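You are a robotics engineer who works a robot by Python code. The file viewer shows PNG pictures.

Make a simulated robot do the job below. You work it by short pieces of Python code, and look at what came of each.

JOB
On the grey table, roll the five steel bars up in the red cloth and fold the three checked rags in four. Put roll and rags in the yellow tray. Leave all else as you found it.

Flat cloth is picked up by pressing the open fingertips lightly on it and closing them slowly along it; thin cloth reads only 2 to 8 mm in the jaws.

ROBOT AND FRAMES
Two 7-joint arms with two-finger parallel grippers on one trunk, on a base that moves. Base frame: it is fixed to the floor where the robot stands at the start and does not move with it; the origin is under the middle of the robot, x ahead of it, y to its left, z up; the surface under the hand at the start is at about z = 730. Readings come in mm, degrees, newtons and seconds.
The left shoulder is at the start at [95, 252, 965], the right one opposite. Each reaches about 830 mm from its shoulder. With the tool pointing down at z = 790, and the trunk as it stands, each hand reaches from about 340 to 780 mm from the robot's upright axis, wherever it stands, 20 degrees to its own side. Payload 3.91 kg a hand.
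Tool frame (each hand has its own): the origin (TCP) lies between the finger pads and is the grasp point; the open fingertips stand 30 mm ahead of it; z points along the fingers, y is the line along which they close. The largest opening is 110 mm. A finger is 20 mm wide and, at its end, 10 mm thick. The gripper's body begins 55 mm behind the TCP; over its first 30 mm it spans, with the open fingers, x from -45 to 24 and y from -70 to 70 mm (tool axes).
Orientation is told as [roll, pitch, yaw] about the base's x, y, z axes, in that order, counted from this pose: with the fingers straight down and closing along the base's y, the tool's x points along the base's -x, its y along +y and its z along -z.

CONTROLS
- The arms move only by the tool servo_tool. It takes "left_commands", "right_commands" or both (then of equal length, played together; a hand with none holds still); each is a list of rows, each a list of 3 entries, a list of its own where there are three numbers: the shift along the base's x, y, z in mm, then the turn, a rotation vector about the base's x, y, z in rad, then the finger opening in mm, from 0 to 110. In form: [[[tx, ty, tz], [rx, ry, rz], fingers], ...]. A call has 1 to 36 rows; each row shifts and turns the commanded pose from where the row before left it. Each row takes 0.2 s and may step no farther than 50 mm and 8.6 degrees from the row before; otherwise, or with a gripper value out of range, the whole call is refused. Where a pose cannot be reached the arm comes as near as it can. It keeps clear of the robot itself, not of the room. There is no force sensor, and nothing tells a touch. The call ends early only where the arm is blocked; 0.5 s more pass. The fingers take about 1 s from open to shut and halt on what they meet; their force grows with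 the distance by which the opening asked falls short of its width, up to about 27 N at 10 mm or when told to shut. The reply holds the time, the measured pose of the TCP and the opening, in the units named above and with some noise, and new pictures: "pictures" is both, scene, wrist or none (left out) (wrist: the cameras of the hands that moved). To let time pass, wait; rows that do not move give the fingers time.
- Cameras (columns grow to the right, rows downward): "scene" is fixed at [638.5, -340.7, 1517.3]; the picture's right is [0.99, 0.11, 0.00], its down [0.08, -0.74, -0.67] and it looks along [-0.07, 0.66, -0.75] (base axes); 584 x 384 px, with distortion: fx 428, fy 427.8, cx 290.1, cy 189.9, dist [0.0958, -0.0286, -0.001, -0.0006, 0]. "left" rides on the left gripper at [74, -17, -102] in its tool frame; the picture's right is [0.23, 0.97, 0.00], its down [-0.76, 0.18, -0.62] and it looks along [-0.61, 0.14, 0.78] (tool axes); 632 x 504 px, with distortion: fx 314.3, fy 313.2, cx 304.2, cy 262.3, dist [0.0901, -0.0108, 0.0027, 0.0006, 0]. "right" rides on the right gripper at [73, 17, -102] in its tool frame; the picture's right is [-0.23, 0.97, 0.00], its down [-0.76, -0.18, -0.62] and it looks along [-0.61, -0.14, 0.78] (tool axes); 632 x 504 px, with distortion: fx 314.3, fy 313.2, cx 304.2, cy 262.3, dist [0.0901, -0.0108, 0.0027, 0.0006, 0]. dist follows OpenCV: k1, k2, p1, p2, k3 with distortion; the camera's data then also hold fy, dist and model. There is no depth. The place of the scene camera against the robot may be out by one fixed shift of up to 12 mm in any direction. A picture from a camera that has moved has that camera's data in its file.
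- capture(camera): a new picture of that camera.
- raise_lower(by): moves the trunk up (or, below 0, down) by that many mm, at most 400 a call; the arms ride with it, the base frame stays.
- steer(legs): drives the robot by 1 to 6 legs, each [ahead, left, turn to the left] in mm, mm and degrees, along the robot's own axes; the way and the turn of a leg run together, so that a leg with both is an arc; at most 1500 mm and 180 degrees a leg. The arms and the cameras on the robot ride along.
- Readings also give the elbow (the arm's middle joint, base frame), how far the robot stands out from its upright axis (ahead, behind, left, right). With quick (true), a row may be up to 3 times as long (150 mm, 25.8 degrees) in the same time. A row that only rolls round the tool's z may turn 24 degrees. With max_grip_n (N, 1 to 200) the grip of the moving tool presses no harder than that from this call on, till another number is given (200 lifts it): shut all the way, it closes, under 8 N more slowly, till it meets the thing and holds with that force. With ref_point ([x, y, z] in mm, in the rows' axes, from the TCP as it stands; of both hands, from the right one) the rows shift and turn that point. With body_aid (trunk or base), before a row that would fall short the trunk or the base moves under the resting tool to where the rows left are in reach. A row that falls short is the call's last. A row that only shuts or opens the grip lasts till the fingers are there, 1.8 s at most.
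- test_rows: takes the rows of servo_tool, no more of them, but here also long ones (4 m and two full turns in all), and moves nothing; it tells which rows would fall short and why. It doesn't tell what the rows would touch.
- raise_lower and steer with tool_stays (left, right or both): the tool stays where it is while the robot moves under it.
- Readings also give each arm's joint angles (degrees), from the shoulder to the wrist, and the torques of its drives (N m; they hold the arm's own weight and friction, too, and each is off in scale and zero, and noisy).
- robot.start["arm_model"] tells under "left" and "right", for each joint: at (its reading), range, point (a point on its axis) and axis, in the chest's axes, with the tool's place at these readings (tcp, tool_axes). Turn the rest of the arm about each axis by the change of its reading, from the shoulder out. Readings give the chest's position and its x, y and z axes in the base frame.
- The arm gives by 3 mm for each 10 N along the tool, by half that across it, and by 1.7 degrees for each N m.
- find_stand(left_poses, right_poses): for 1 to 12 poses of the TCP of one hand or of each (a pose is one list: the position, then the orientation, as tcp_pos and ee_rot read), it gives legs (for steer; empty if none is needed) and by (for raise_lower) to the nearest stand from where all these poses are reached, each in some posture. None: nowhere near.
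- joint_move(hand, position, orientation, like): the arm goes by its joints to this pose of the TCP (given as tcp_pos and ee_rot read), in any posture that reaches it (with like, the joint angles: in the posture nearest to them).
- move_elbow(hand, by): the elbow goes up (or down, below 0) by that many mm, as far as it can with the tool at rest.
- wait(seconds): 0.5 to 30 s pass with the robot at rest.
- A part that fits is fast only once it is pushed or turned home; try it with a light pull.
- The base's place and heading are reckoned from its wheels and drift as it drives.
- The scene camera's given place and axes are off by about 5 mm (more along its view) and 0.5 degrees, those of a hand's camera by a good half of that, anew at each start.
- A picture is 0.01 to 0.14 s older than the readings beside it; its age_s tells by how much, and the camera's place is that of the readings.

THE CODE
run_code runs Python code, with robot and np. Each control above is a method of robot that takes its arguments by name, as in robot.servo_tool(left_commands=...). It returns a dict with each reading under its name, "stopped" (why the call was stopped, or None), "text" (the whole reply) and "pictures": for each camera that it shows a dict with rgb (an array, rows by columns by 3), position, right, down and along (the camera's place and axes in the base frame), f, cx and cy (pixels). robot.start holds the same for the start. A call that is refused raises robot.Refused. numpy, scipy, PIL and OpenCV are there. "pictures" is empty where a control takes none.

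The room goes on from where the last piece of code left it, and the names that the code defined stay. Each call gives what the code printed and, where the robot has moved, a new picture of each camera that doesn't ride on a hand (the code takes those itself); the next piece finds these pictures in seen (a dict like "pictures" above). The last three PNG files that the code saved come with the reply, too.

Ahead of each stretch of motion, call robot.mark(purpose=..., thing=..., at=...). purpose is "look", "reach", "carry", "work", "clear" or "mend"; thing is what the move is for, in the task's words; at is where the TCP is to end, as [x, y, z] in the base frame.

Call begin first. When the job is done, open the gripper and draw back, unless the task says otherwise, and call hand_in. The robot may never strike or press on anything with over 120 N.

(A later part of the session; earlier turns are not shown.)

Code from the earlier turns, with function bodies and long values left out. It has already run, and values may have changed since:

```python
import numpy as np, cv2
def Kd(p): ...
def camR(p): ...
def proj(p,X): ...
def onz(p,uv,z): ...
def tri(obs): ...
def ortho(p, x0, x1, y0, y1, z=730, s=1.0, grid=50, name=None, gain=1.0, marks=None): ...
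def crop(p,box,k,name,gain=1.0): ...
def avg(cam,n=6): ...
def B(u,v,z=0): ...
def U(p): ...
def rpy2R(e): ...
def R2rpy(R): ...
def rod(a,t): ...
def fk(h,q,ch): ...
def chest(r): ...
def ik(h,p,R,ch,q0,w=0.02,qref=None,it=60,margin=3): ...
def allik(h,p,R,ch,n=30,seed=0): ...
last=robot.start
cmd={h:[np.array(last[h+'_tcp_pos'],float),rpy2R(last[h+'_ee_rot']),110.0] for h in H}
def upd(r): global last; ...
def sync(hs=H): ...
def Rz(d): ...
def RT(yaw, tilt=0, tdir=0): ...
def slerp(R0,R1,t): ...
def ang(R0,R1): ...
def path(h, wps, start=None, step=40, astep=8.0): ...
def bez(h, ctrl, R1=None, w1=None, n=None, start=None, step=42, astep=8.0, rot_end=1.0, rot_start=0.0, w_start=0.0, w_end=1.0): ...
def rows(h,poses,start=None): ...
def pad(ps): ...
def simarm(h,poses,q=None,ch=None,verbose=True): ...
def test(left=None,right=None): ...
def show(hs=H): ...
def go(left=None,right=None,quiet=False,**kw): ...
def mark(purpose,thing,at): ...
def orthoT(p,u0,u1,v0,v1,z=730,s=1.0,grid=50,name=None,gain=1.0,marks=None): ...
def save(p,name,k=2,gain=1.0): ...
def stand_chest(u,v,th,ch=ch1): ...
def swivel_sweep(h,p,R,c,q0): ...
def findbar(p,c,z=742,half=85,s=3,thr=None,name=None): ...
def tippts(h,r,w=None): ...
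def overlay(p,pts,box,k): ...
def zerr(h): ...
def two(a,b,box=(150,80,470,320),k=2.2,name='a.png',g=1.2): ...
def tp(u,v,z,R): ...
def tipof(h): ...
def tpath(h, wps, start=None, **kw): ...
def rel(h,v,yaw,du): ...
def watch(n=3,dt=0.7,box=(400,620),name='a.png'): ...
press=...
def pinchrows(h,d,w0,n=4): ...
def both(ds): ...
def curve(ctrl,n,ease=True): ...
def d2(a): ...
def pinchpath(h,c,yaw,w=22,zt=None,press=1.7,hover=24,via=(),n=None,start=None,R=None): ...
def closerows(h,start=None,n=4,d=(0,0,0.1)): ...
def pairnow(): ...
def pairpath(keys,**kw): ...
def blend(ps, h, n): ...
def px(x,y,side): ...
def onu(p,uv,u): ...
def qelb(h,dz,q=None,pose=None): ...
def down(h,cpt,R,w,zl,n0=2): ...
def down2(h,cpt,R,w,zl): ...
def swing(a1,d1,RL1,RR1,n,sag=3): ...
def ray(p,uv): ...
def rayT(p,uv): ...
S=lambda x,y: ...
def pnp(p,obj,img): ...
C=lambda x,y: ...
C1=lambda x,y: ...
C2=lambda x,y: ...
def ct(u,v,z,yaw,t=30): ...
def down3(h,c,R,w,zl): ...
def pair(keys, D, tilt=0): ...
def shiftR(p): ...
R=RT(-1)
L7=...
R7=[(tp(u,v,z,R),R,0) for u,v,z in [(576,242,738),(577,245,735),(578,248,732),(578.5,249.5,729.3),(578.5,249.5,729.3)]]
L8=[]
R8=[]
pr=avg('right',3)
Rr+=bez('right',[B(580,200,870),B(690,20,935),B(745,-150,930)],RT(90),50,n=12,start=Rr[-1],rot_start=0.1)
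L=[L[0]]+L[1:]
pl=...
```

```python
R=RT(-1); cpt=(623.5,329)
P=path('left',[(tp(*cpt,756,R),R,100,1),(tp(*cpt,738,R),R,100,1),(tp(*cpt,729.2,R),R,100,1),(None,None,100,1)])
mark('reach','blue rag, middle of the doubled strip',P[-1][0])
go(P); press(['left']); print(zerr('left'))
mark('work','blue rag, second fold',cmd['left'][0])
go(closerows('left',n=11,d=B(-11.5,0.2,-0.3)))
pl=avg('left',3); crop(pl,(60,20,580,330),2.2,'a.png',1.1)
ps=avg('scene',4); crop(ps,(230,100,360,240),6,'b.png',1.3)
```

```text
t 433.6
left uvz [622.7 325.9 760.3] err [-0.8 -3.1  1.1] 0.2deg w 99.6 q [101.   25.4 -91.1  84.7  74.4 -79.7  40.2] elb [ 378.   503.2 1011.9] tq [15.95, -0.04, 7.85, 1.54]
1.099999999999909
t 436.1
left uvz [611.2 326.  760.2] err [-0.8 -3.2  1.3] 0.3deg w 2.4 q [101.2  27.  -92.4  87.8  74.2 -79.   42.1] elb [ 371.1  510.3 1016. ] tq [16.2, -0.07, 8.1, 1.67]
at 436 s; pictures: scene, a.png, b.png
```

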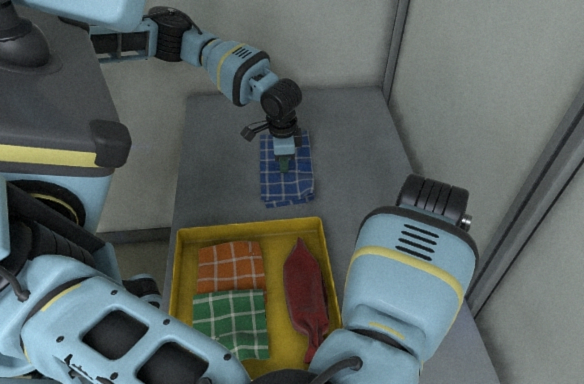

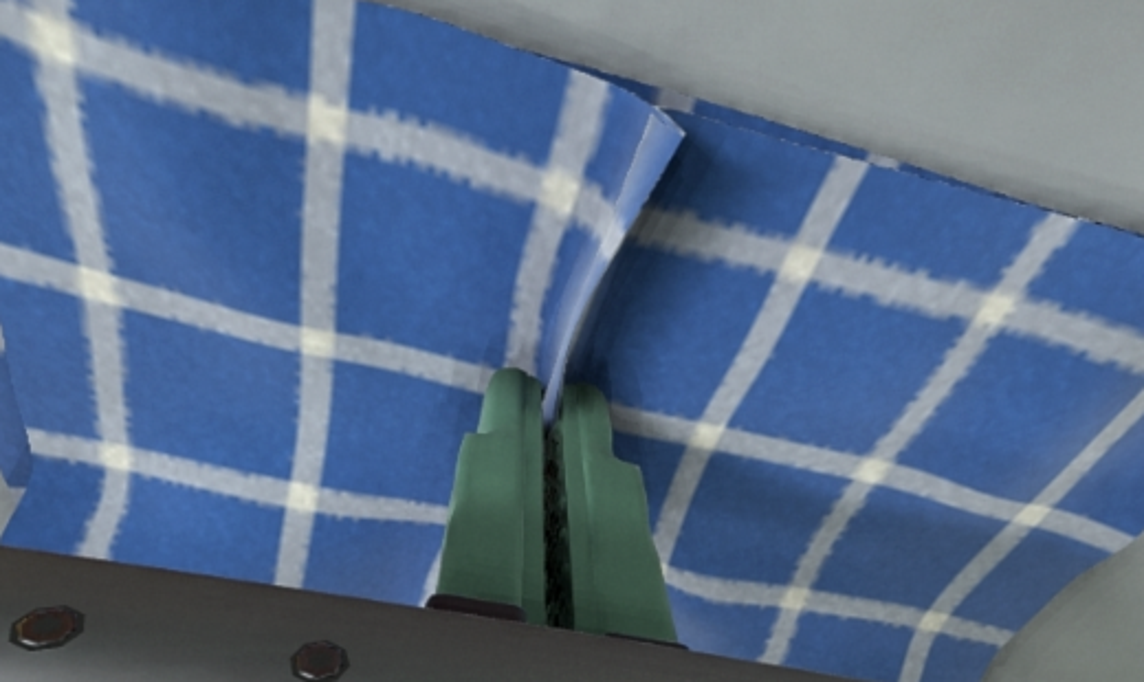

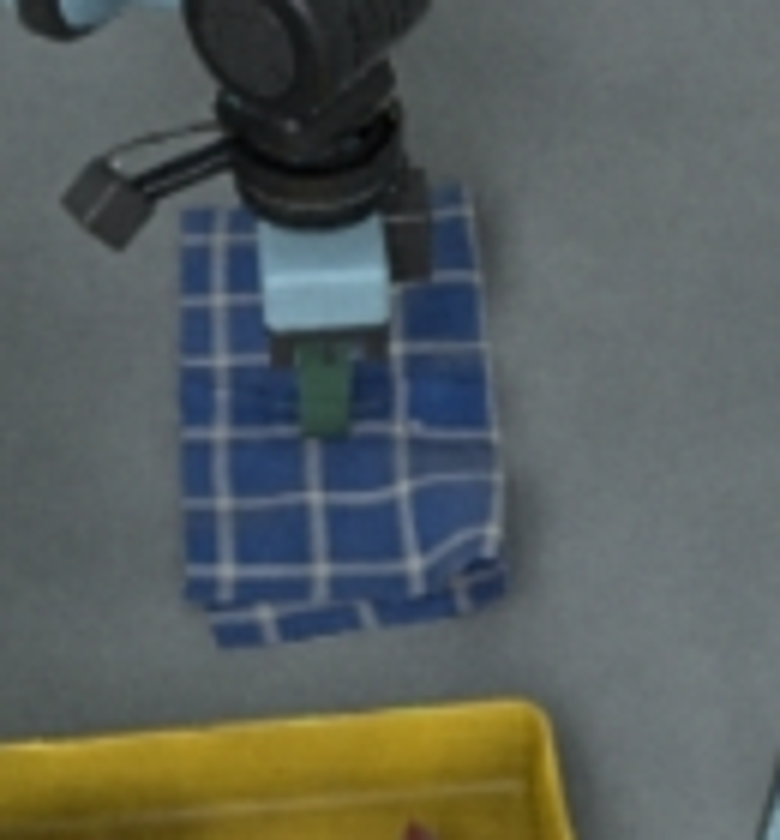

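```python
ps=avg('scene',6)
orthoT(pl,510,730,160,490,z=732,s=3,name='a.png',gain=1.2); orthoT(ps,510,730,150,480,z=732,s=3,name='b.png',gain=1.4)
crop(pl,(0,0,632,380),2,'c.png',1.1)
print(np.array(last['left_ee_rot']), U(rpy2R(last['left_ee_rot']).T).T)
```

```text
[ 0.  -0.2 10. ] [[-1.  0.  0.]
 [ 0.  1. -0.]
 [-0. -0. -1.]]
at 436 s; pictures: a.png, b.png, c.png
```

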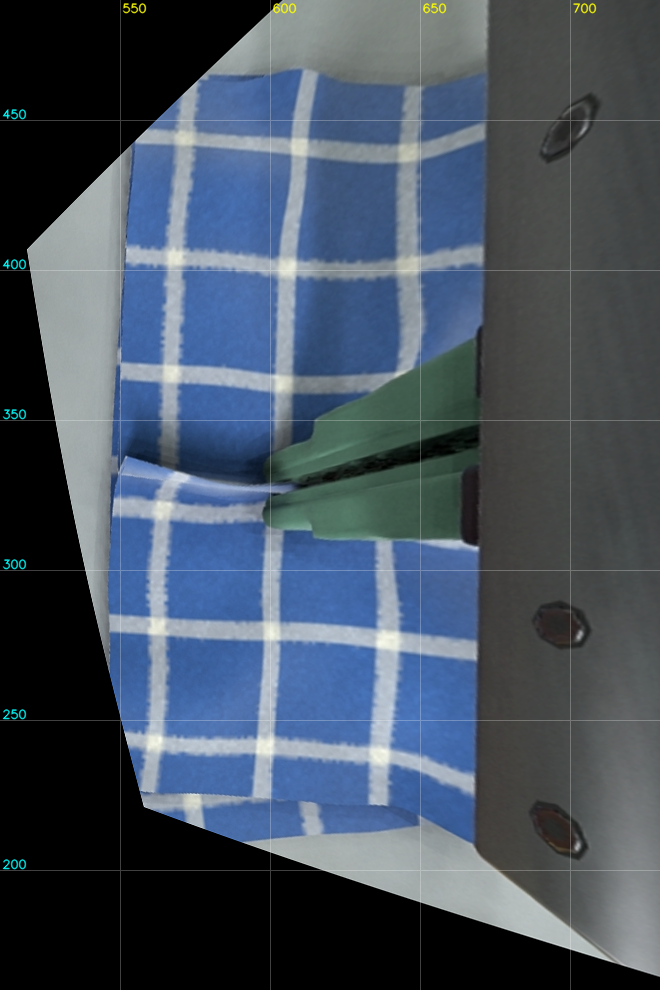

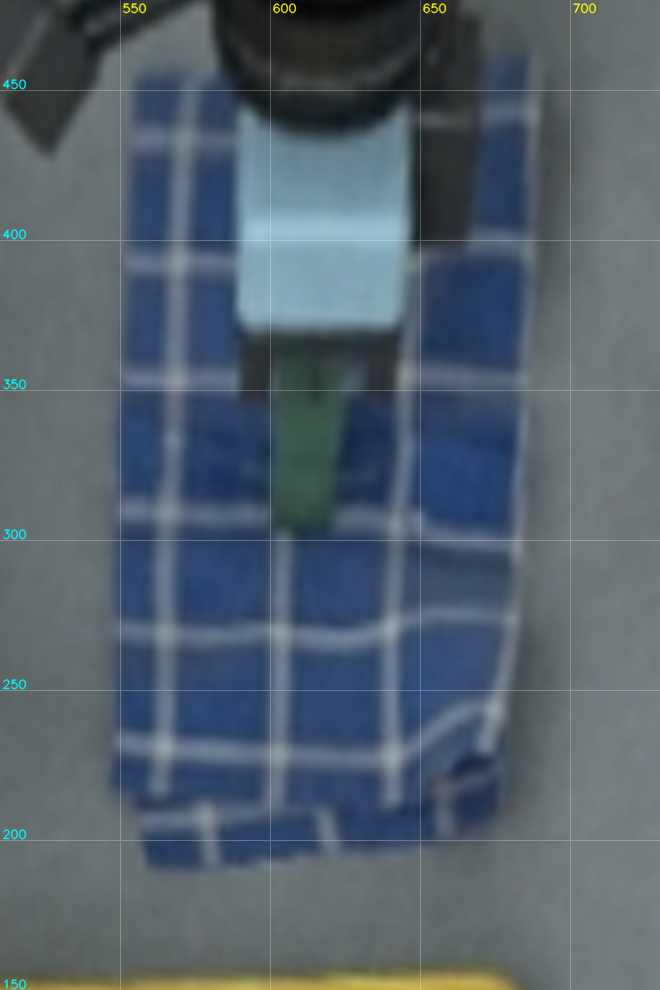

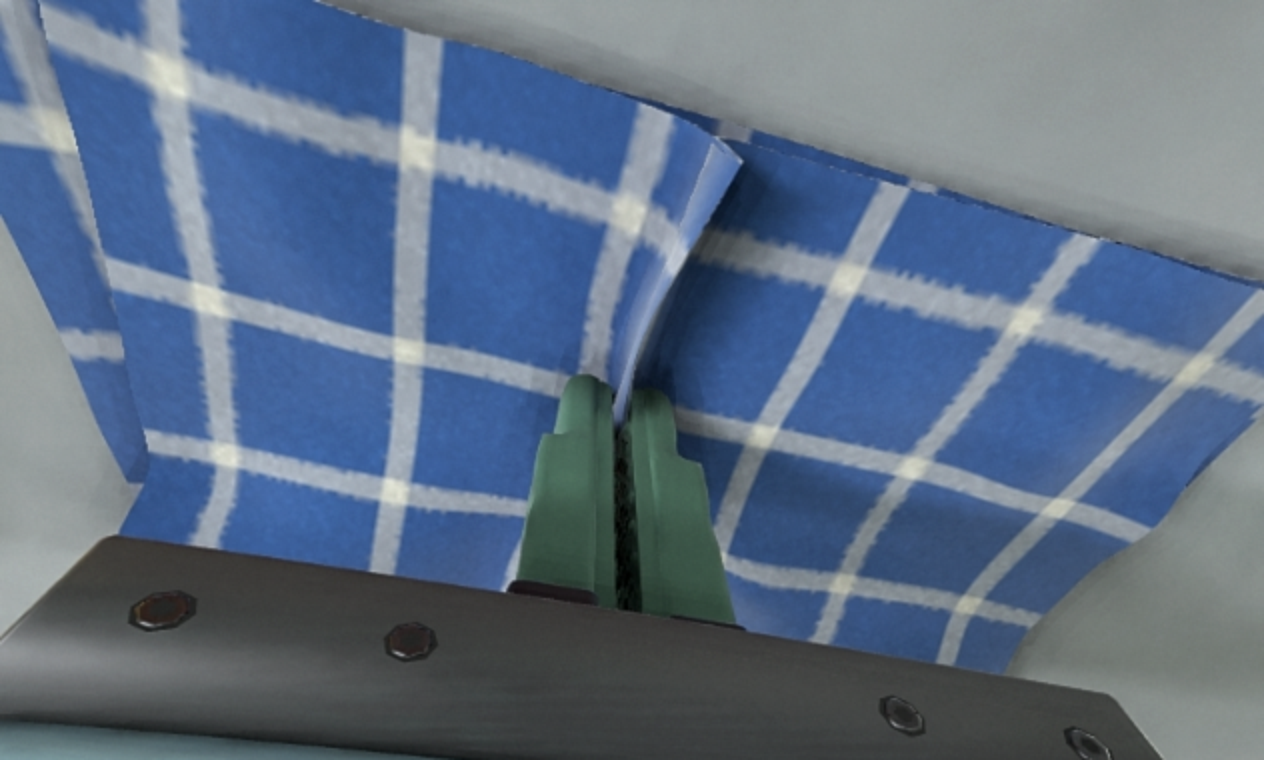

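```python
R=RT(-1,0.3,-90); t0=tipof('left')
P=[(tp(t0[0],t0[1],728.1,R),R,3)]
for f in (0.2,0.4,0.6,0.8,1.0): P.append((tp(t0[0]+6*f,t0[1]-20*f,728.1,R),R,3+43*f))
P.append(P[-1])
mark('mend','blue rag, spread the pleat again',P[-1][0])
go(P); print(zerr('left'))
pl=avg('left',3); ps=avg('scene',5)
orthoT(pl,510,730,160,490,z=732,s=3,name='a.png',gain=1.2); orthoT(ps,510,730,150,480,z=732,s=3,name='b.png',gain=1.4)
crop(pl,(0,0,632,380),2,'c.png',1.1)
```

```text
t 437.6
left uvz [617.5 306.6 760. ] err [-0.5 -2.8  1.9] 0.3deg w 46.2 q [100.9  24.1 -92.   86.2  74.1 -79.5  43.2] elb [ 381.8  497.2 1012. ] tq [15.43, -1.27, 7.61, 1.08]
1.9004112325771985
at 438 s; pictures: scene, a.png, b.png, c.png
```

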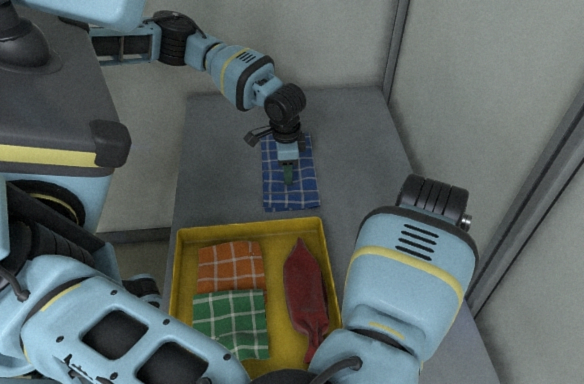

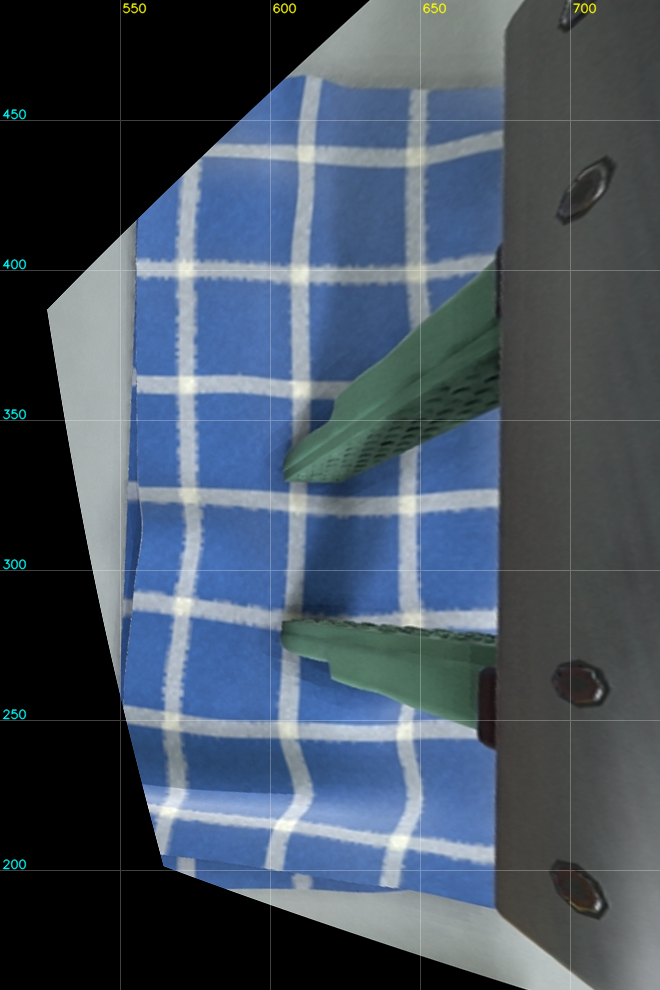

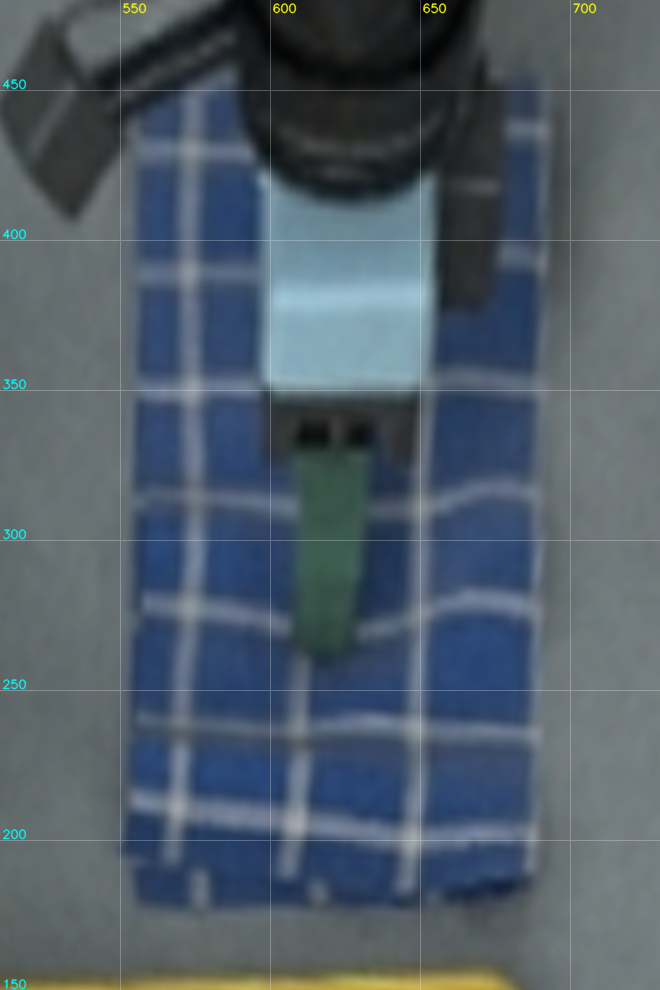

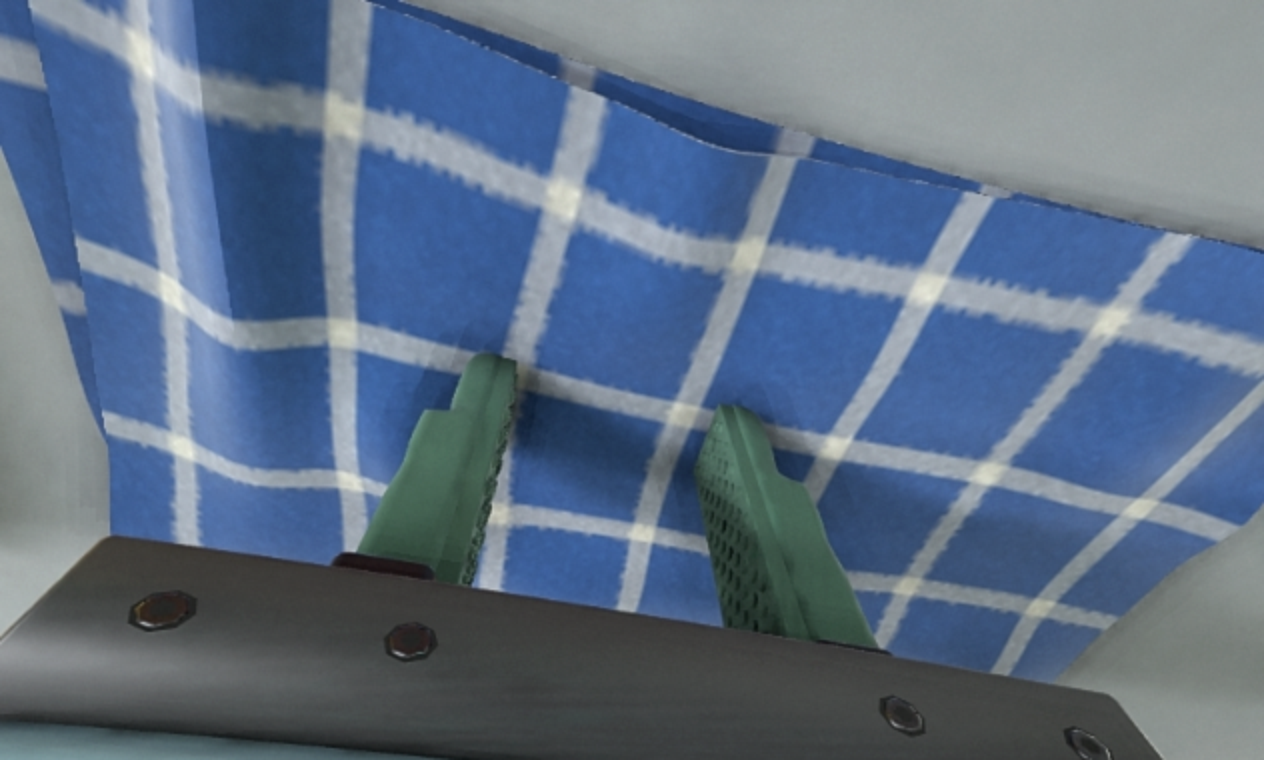

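```python
R=RT(-2,0.3,-90); cpt=(621.5,330); t0=tipof('left')
P=[(tp(t0[0],t0[1],742,R),R,46),(tp(619,316,748,R),R,70),(tp(621,326,748,R),R,95),(tp(*cpt,744,R),R,100),(tp(*cpt,736,R),R,100),(tp(*cpt,728.0,R),R,100),(tp(*cpt,728.0,R),R,100)]
mark('mend','blue rag, middle of the doubled strip',P[-1][0])
go(P); press(['left'],want=2.0); print(zerr('left'))
pl=avg('left',3); crop(pl,(0,0,632,380),2,'c.png',1.1)
```

```text
t 439.3
left uvz [621.  327.1 760.1] err [-0.5 -3.   2.1] 0.2deg w 100.2 q [100.6  25.8 -91.   85.   74.3 -79.4  39.4] elb [ 375.2  504.6 1013.1] tq [15.61, -0.79, 7.62, 0.83]
2.100411232577244
at 439 s; pictures: scene, c.png
```

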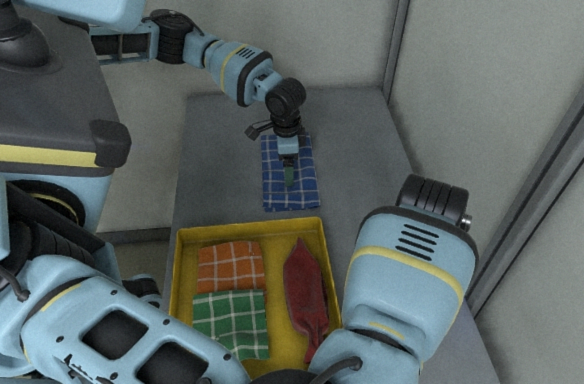

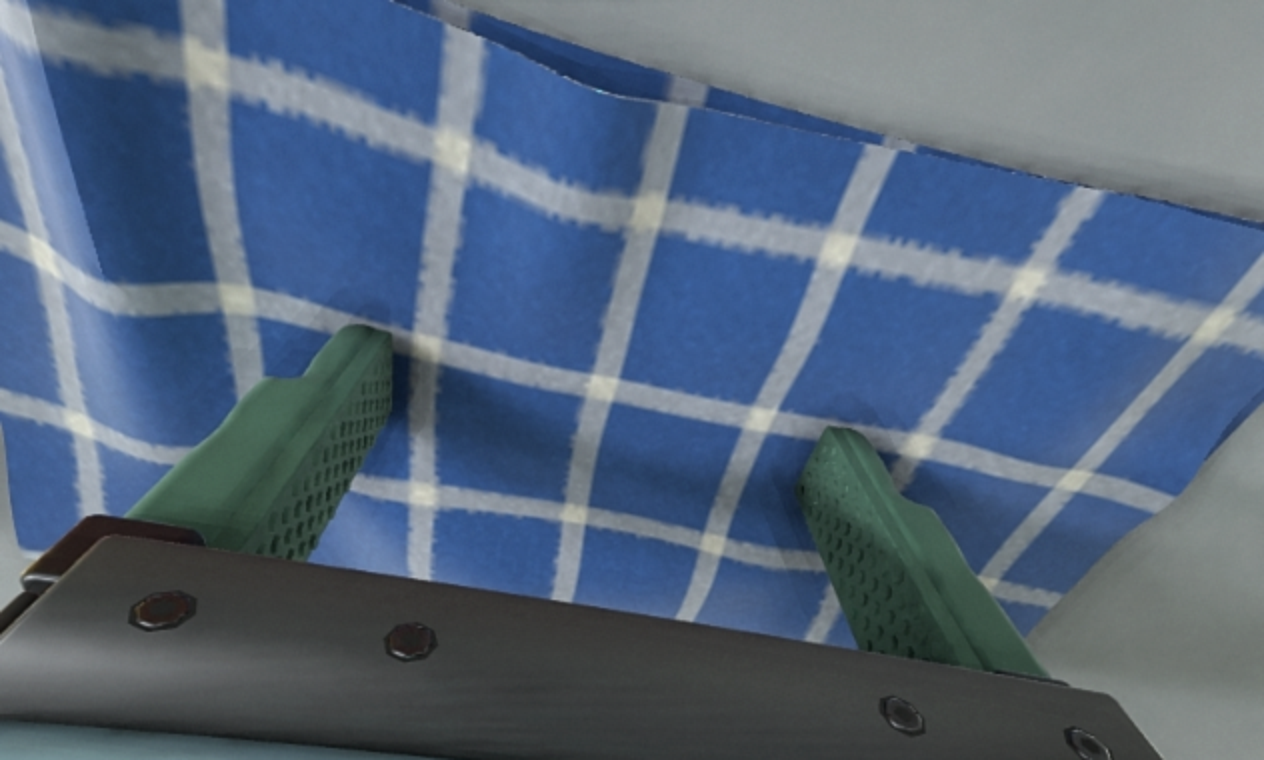

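```python
mark('work','blue rag, second fold',cmd['left'][0])
CR=closerows('left',n=11,d=B(-11.5,0.4,-0.3))
go(CR[:5]); print(zerr('left'))
pl=avg('left',3); crop(pl,(0,0,632,380),2,'c.png',1.1)
ps=avg('scene',4); crop(ps,(230,100,360,240),6,'b.png',1.3)
```

```text
t 440.6
left uvz [616.  326.9 760. ] err [-0.3 -3.5  2.1] 0.2deg w 54.9 q [100.4  26.4 -91.   86.2  74.1 -79.6  39.9] elb [ 372.6  507.3 1012.1] tq [15.01, 0.01, 7.09, 1.63]
2.1367748689408472
at 441 s; pictures: scene, c.png, b.png
```

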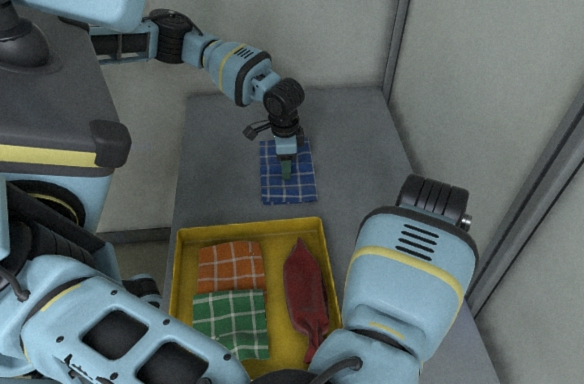

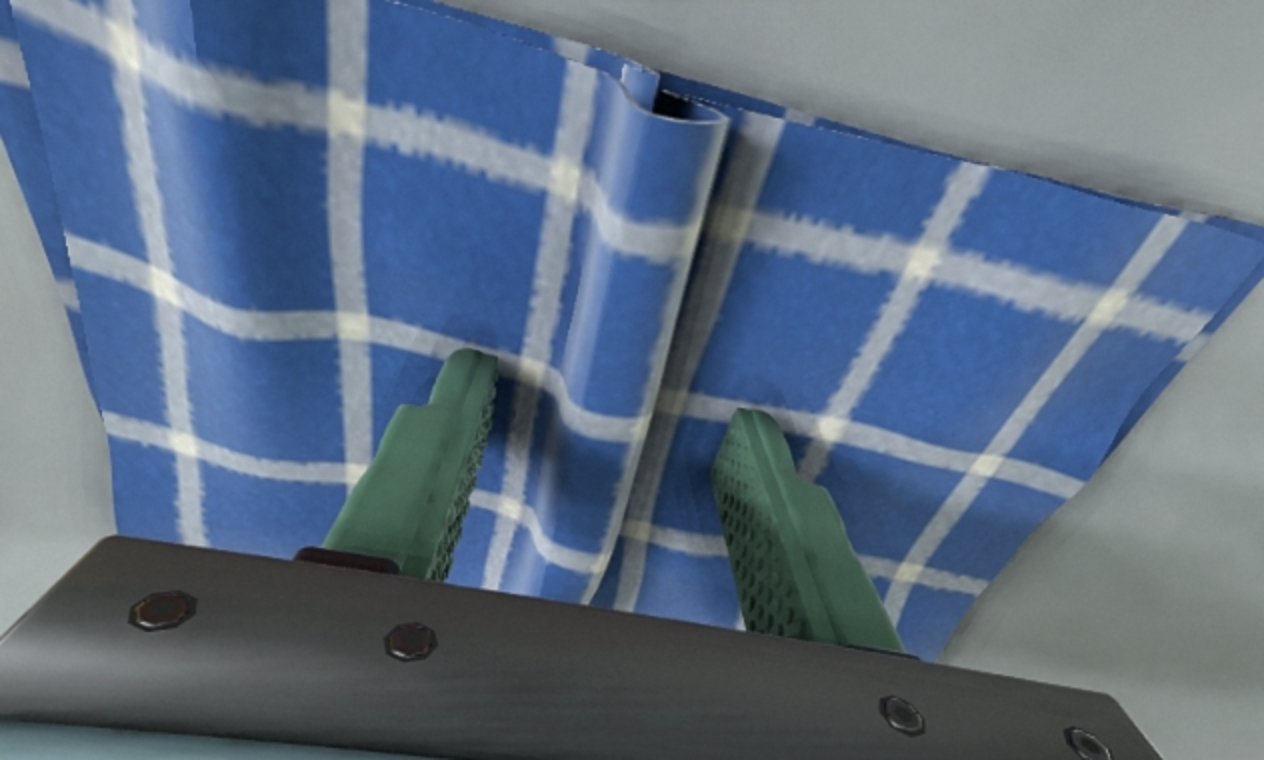

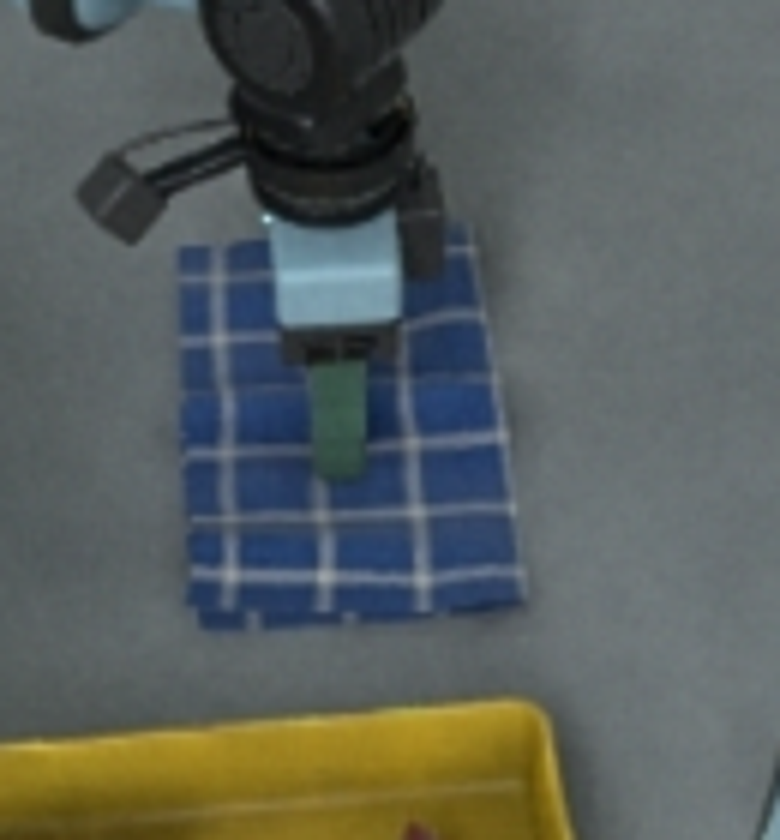

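```python
go(CR[5:]); print(zerr('left'))
pl=avg('left',3); crop(pl,(120,20,500,300),3,'c.png',1.2)
ps=avg('scene',4); crop(ps,(230,100,360,240),6,'b.png',1.3)
```

```text
t 442.2
left uvz [610.3 326.9 760. ] err [ 0.3 -3.7  2.3] 0.2deg w 4.2 q [101.4  27.1 -92.4  87.8  74.8 -79.1  41.1] elb [ 371.4  511.5 1015. ] tq [14.89, 0.22, 7.3, 1.46]
2.3004112325771757
at 442 s; pictures: scene, c.png, b.png
```

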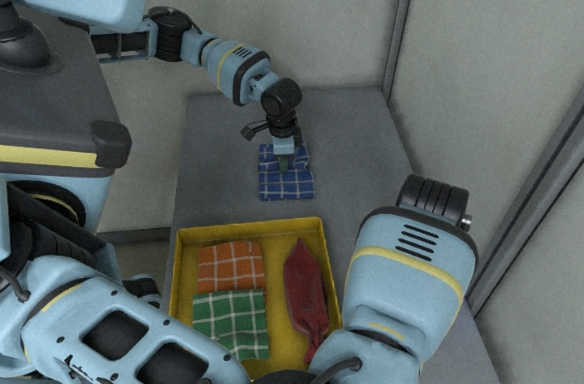

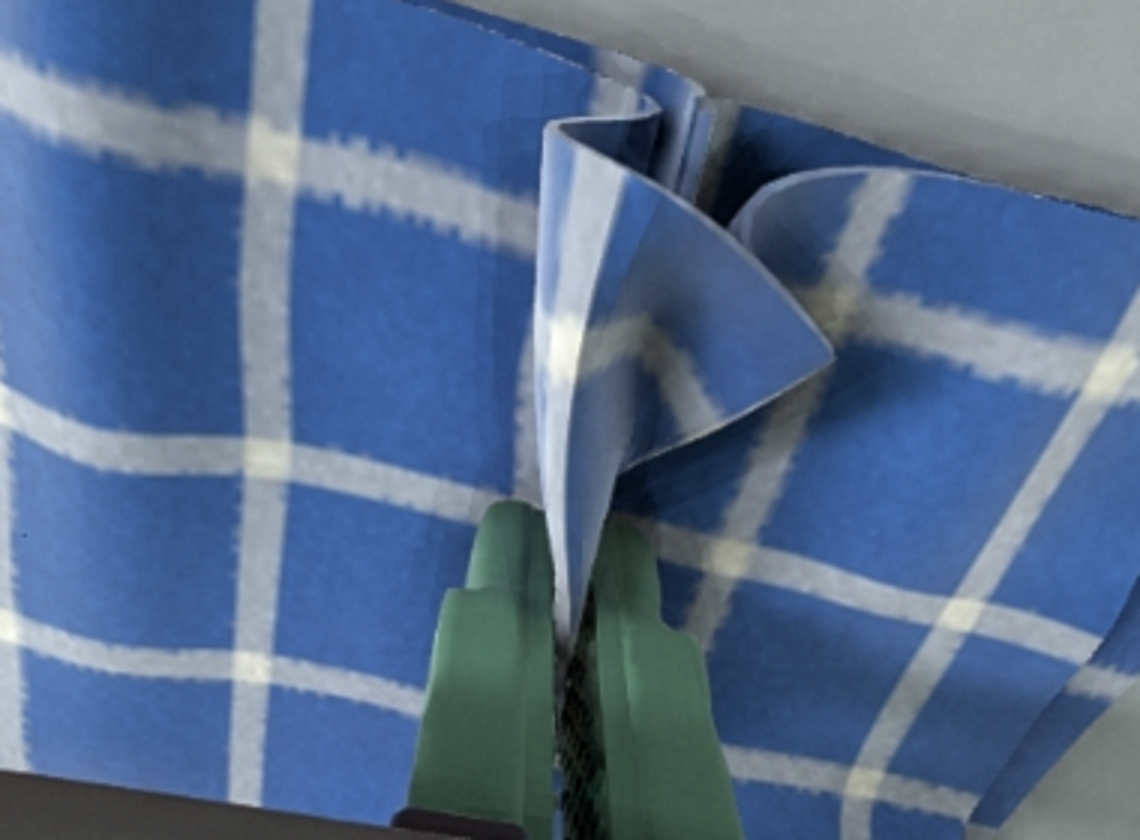

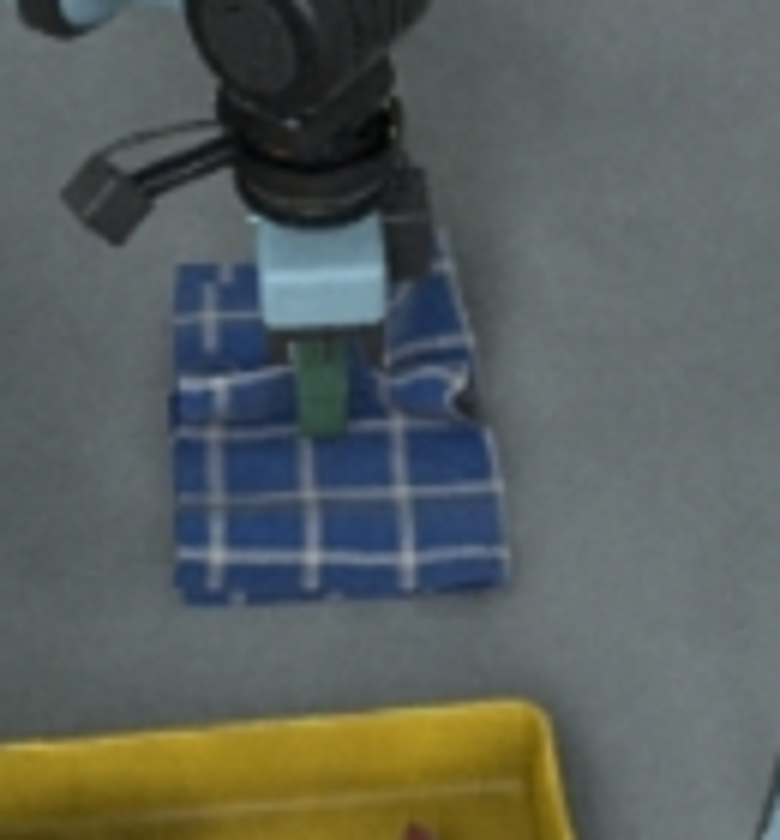

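```python
t0=tipof('left'); R0=cmd['left'][1]
P=tpath('left',[(t0[0],t0[1],738,R0,0,1),(t0[0],t0[1],752,R0,0,1),(t0[0],t0[1],764,R0,0,1)])
go(P)
pl=avg('left',3); crop(pl,(120,20,500,300),3,'c.png',1.2)
ps=avg('scene',4); crop(ps,(230,100,360,240),6,'b.png',1.3)
```

```text
t 443.2
left uvz [609.2 326.6 794.9] err [-0.8 -4.   0.9] 0.1deg w 3.9 q [103.9  28.3 -90.3  90.8  76.8 -82.7  42.1] elb [ 370.8  518.  1029.9] tq [16.84, -0.61, 8.71, 0.99]
at 443 s; pictures: scene, c.png, b.png
```

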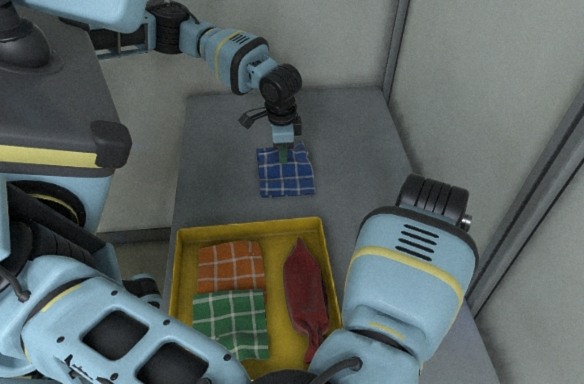

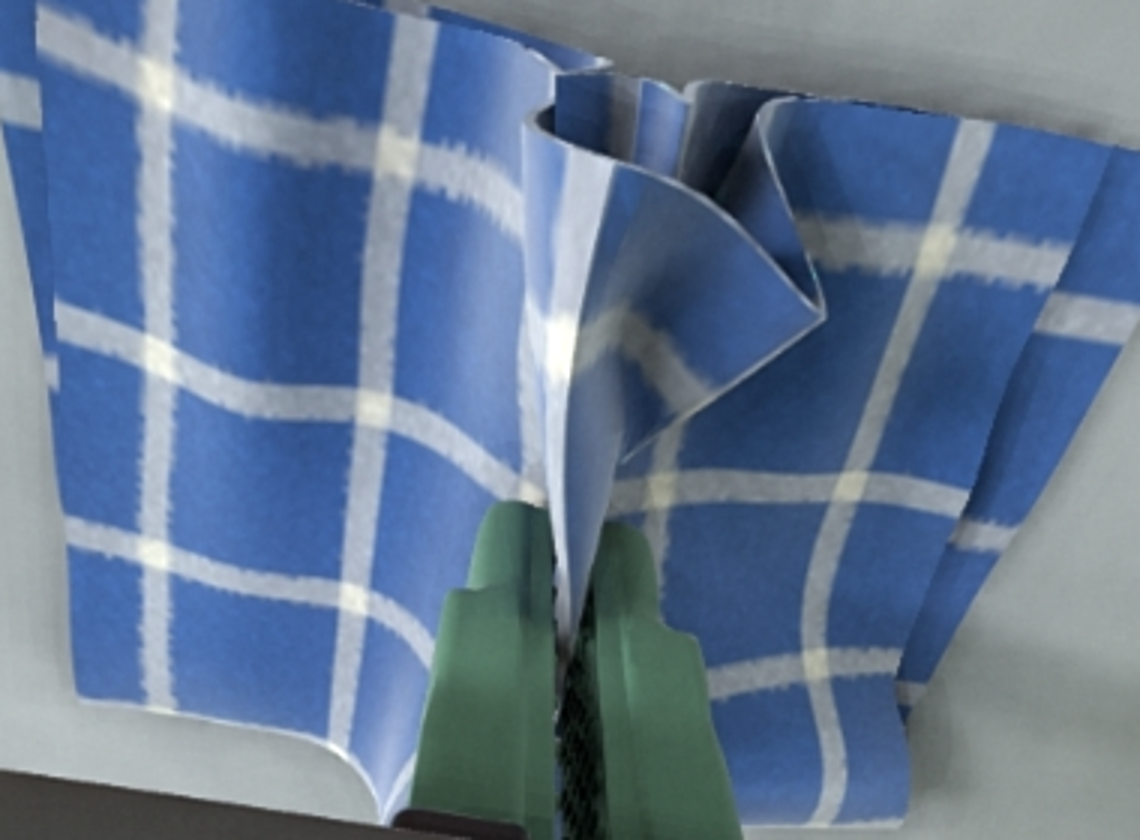

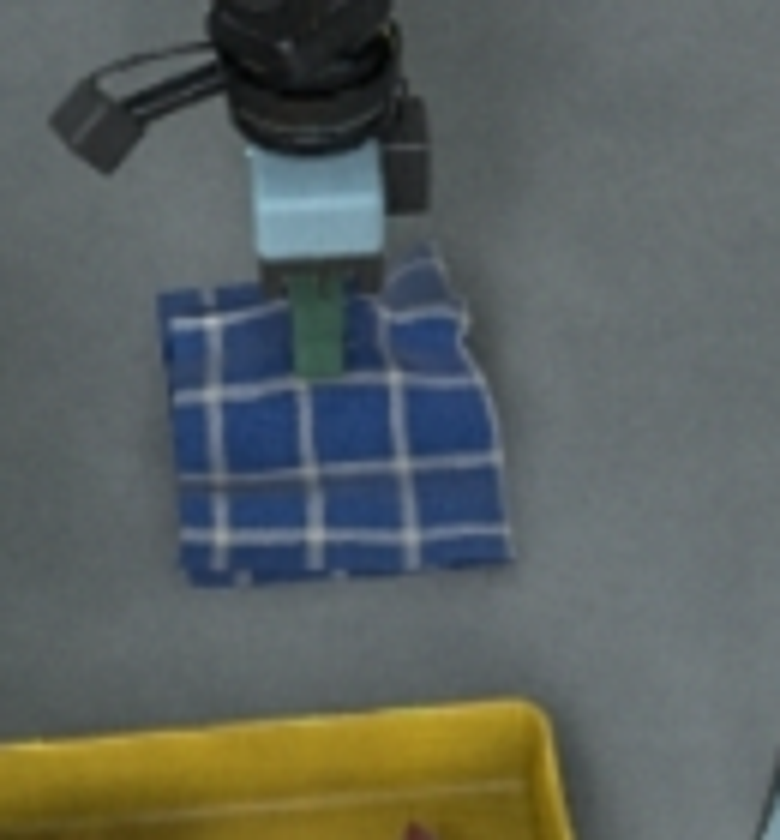

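```python
P=tpath('left',[(t0[0],t0[1],785,R0,0,1),(t0[0],t0[1],808,R0,0,1),(t0[0],t0[1]-2,828,R0,0,1)])
go(P)
pl=avg('left',3); crop(pl,(120,20,500,300),3,'c.png',1.2)
ps=avg('scene',4); crop(ps,(230,80,360,220),6,'b.png',1.3)
```

```text
t 444.2
left uvz [609.5 324.5 859.4] err [-0.5 -4.1  1.4] 0.2deg w 3.9 q [109.8  29.1 -87.9  94.2  82.1 -88.2  43.7] elb [ 373.6  523.4 1063.2] tq [17.15, -0.44, 9.19, 0.87]
at 445 s; pictures: scene, c.png, b.png
```

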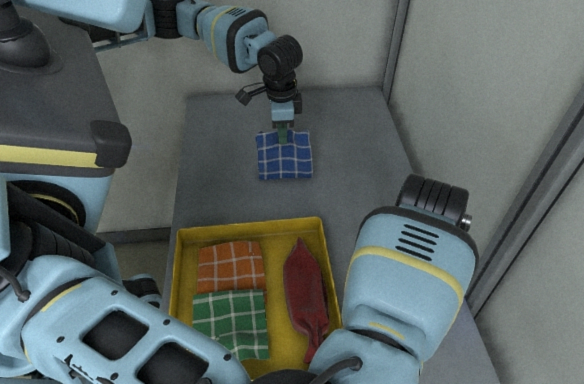

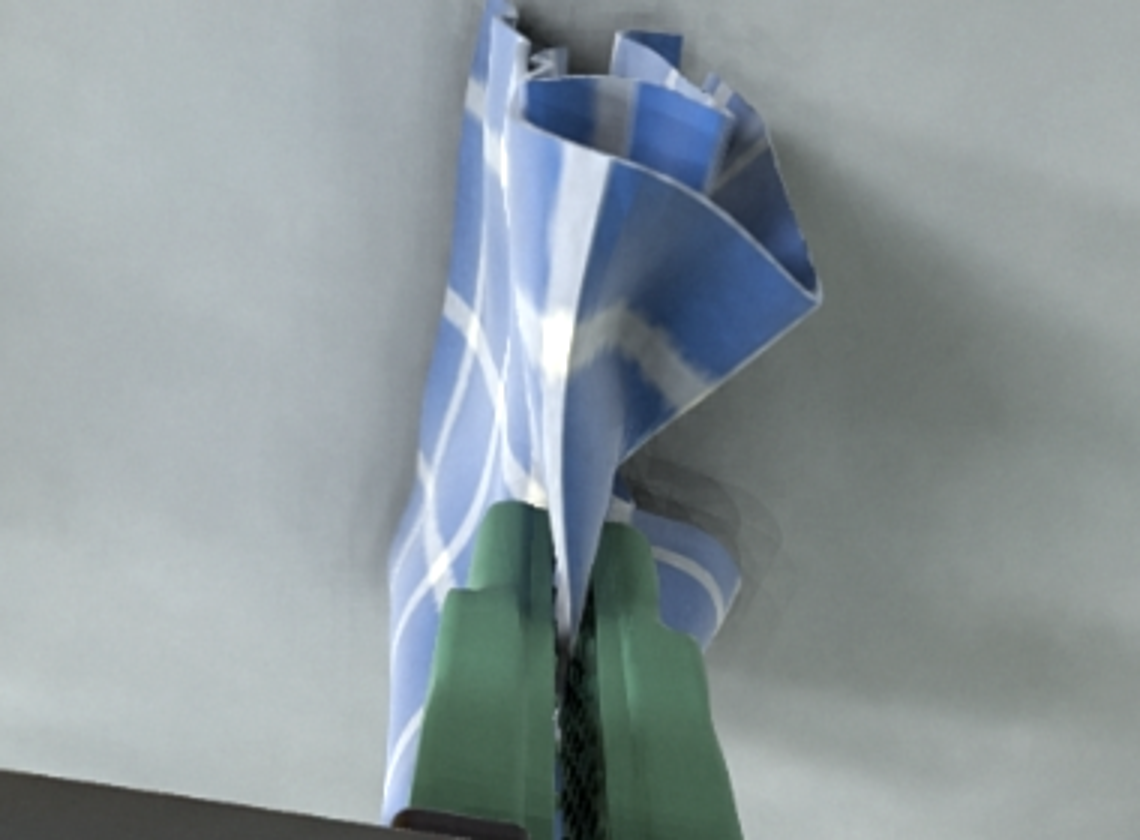

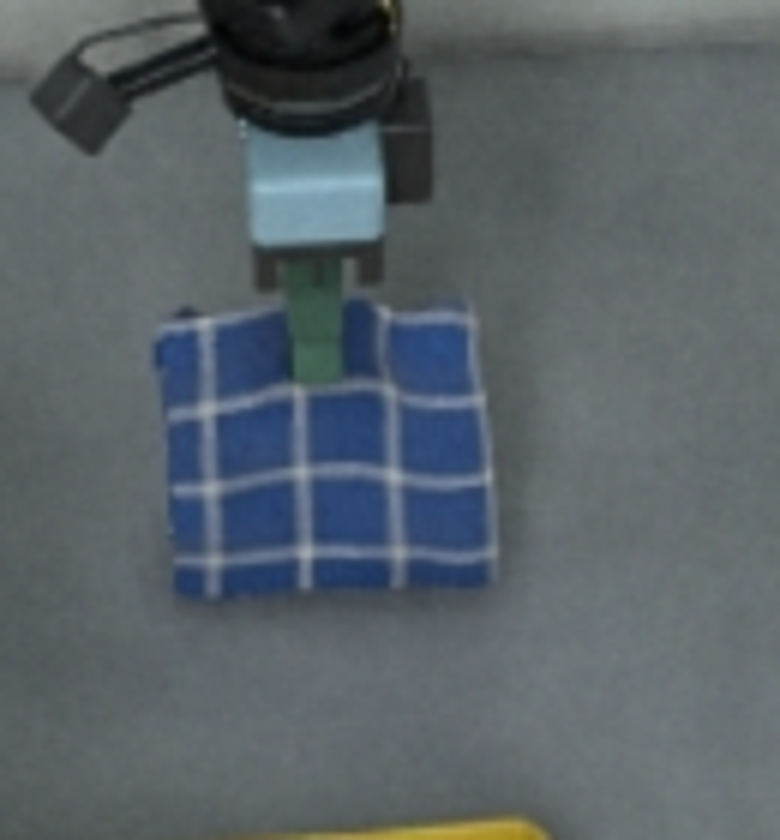

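```python
Rt=RT(0,28,-90)
P=tpath('left',[(t0[0]-2,t0[1]-8,850,R0,0,1),(t0[0]-6,t0[1]-20,874,R0,0,1)])
P+=bez('left',[tp(580,255,905,RT(-2)),tp(515,130,912,RT(-1,10,-90)),tp(474,30,908,RT(0,20,-90)),tp(470,-28,898,Rt),tp(470,-33,874,Rt)],Rt,0,n=14,start=P[-1],rot_start=0.15,rot_end=0.9)
print([ (U(p)+30*U(R[:,2])).round(0).tolist() for p,R,w in P])
mark('carry','blue rag to the yellow tray',P[-1][0])
if test(P):
    go(P)
    pl=avg('left',3); crop(pl,(0,0,632,360),2,'a.png',1.0)
    ps=avg('scene',4); crop(ps,(150,190,330,384),5,'b.png',1.3)
    pr=avg('right',3); crop(pr,(332,0,632,260),4,'c.png',1.2)
```

```text
[[608.0, 322.0, 850.0], [604.0, 310.0, 874.0], [594.0, 288.0, 885.0], [583.0, 265.0, 895.0], [572.0, 240.0, 901.0], [559.0, 215.0, 906.0], [547.0, 190.0, 909.0], [534.0, 164.0, 910.0], [522.0, 139.0, 911.0], [510.0, 113.0, 911.0], [498.0, 87.0, 911.0], [488.0, 61.0, 910.0], [479.0, 34.0, 908.0], [473.0, 7.0, 905.0], [471.0, -19.0, 896.0], [470.0, -33.0, 874.0]]
 sim left q end [102.6   0.1 -85.2 112.6  76.  -72.5  91.1] elbow end [ 446.4  374.2 1019.5] max v 525 min z 1019 err 0.0
 test 16 rows: every row is in reach
t 448.2
left uvz [470.  -23.1 901.8] err [-0.  -4.2  1.3] 0.1deg w 3.9 q [102.9  -0.6 -85.2 112.2  76.  -72.5  91.6] elb [ 448.5  369.9 1021.1] tq [12.5, -2.54, 9.13, 1.23]
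at 449 s; pictures: scene, a.png, b.png, c.png
```

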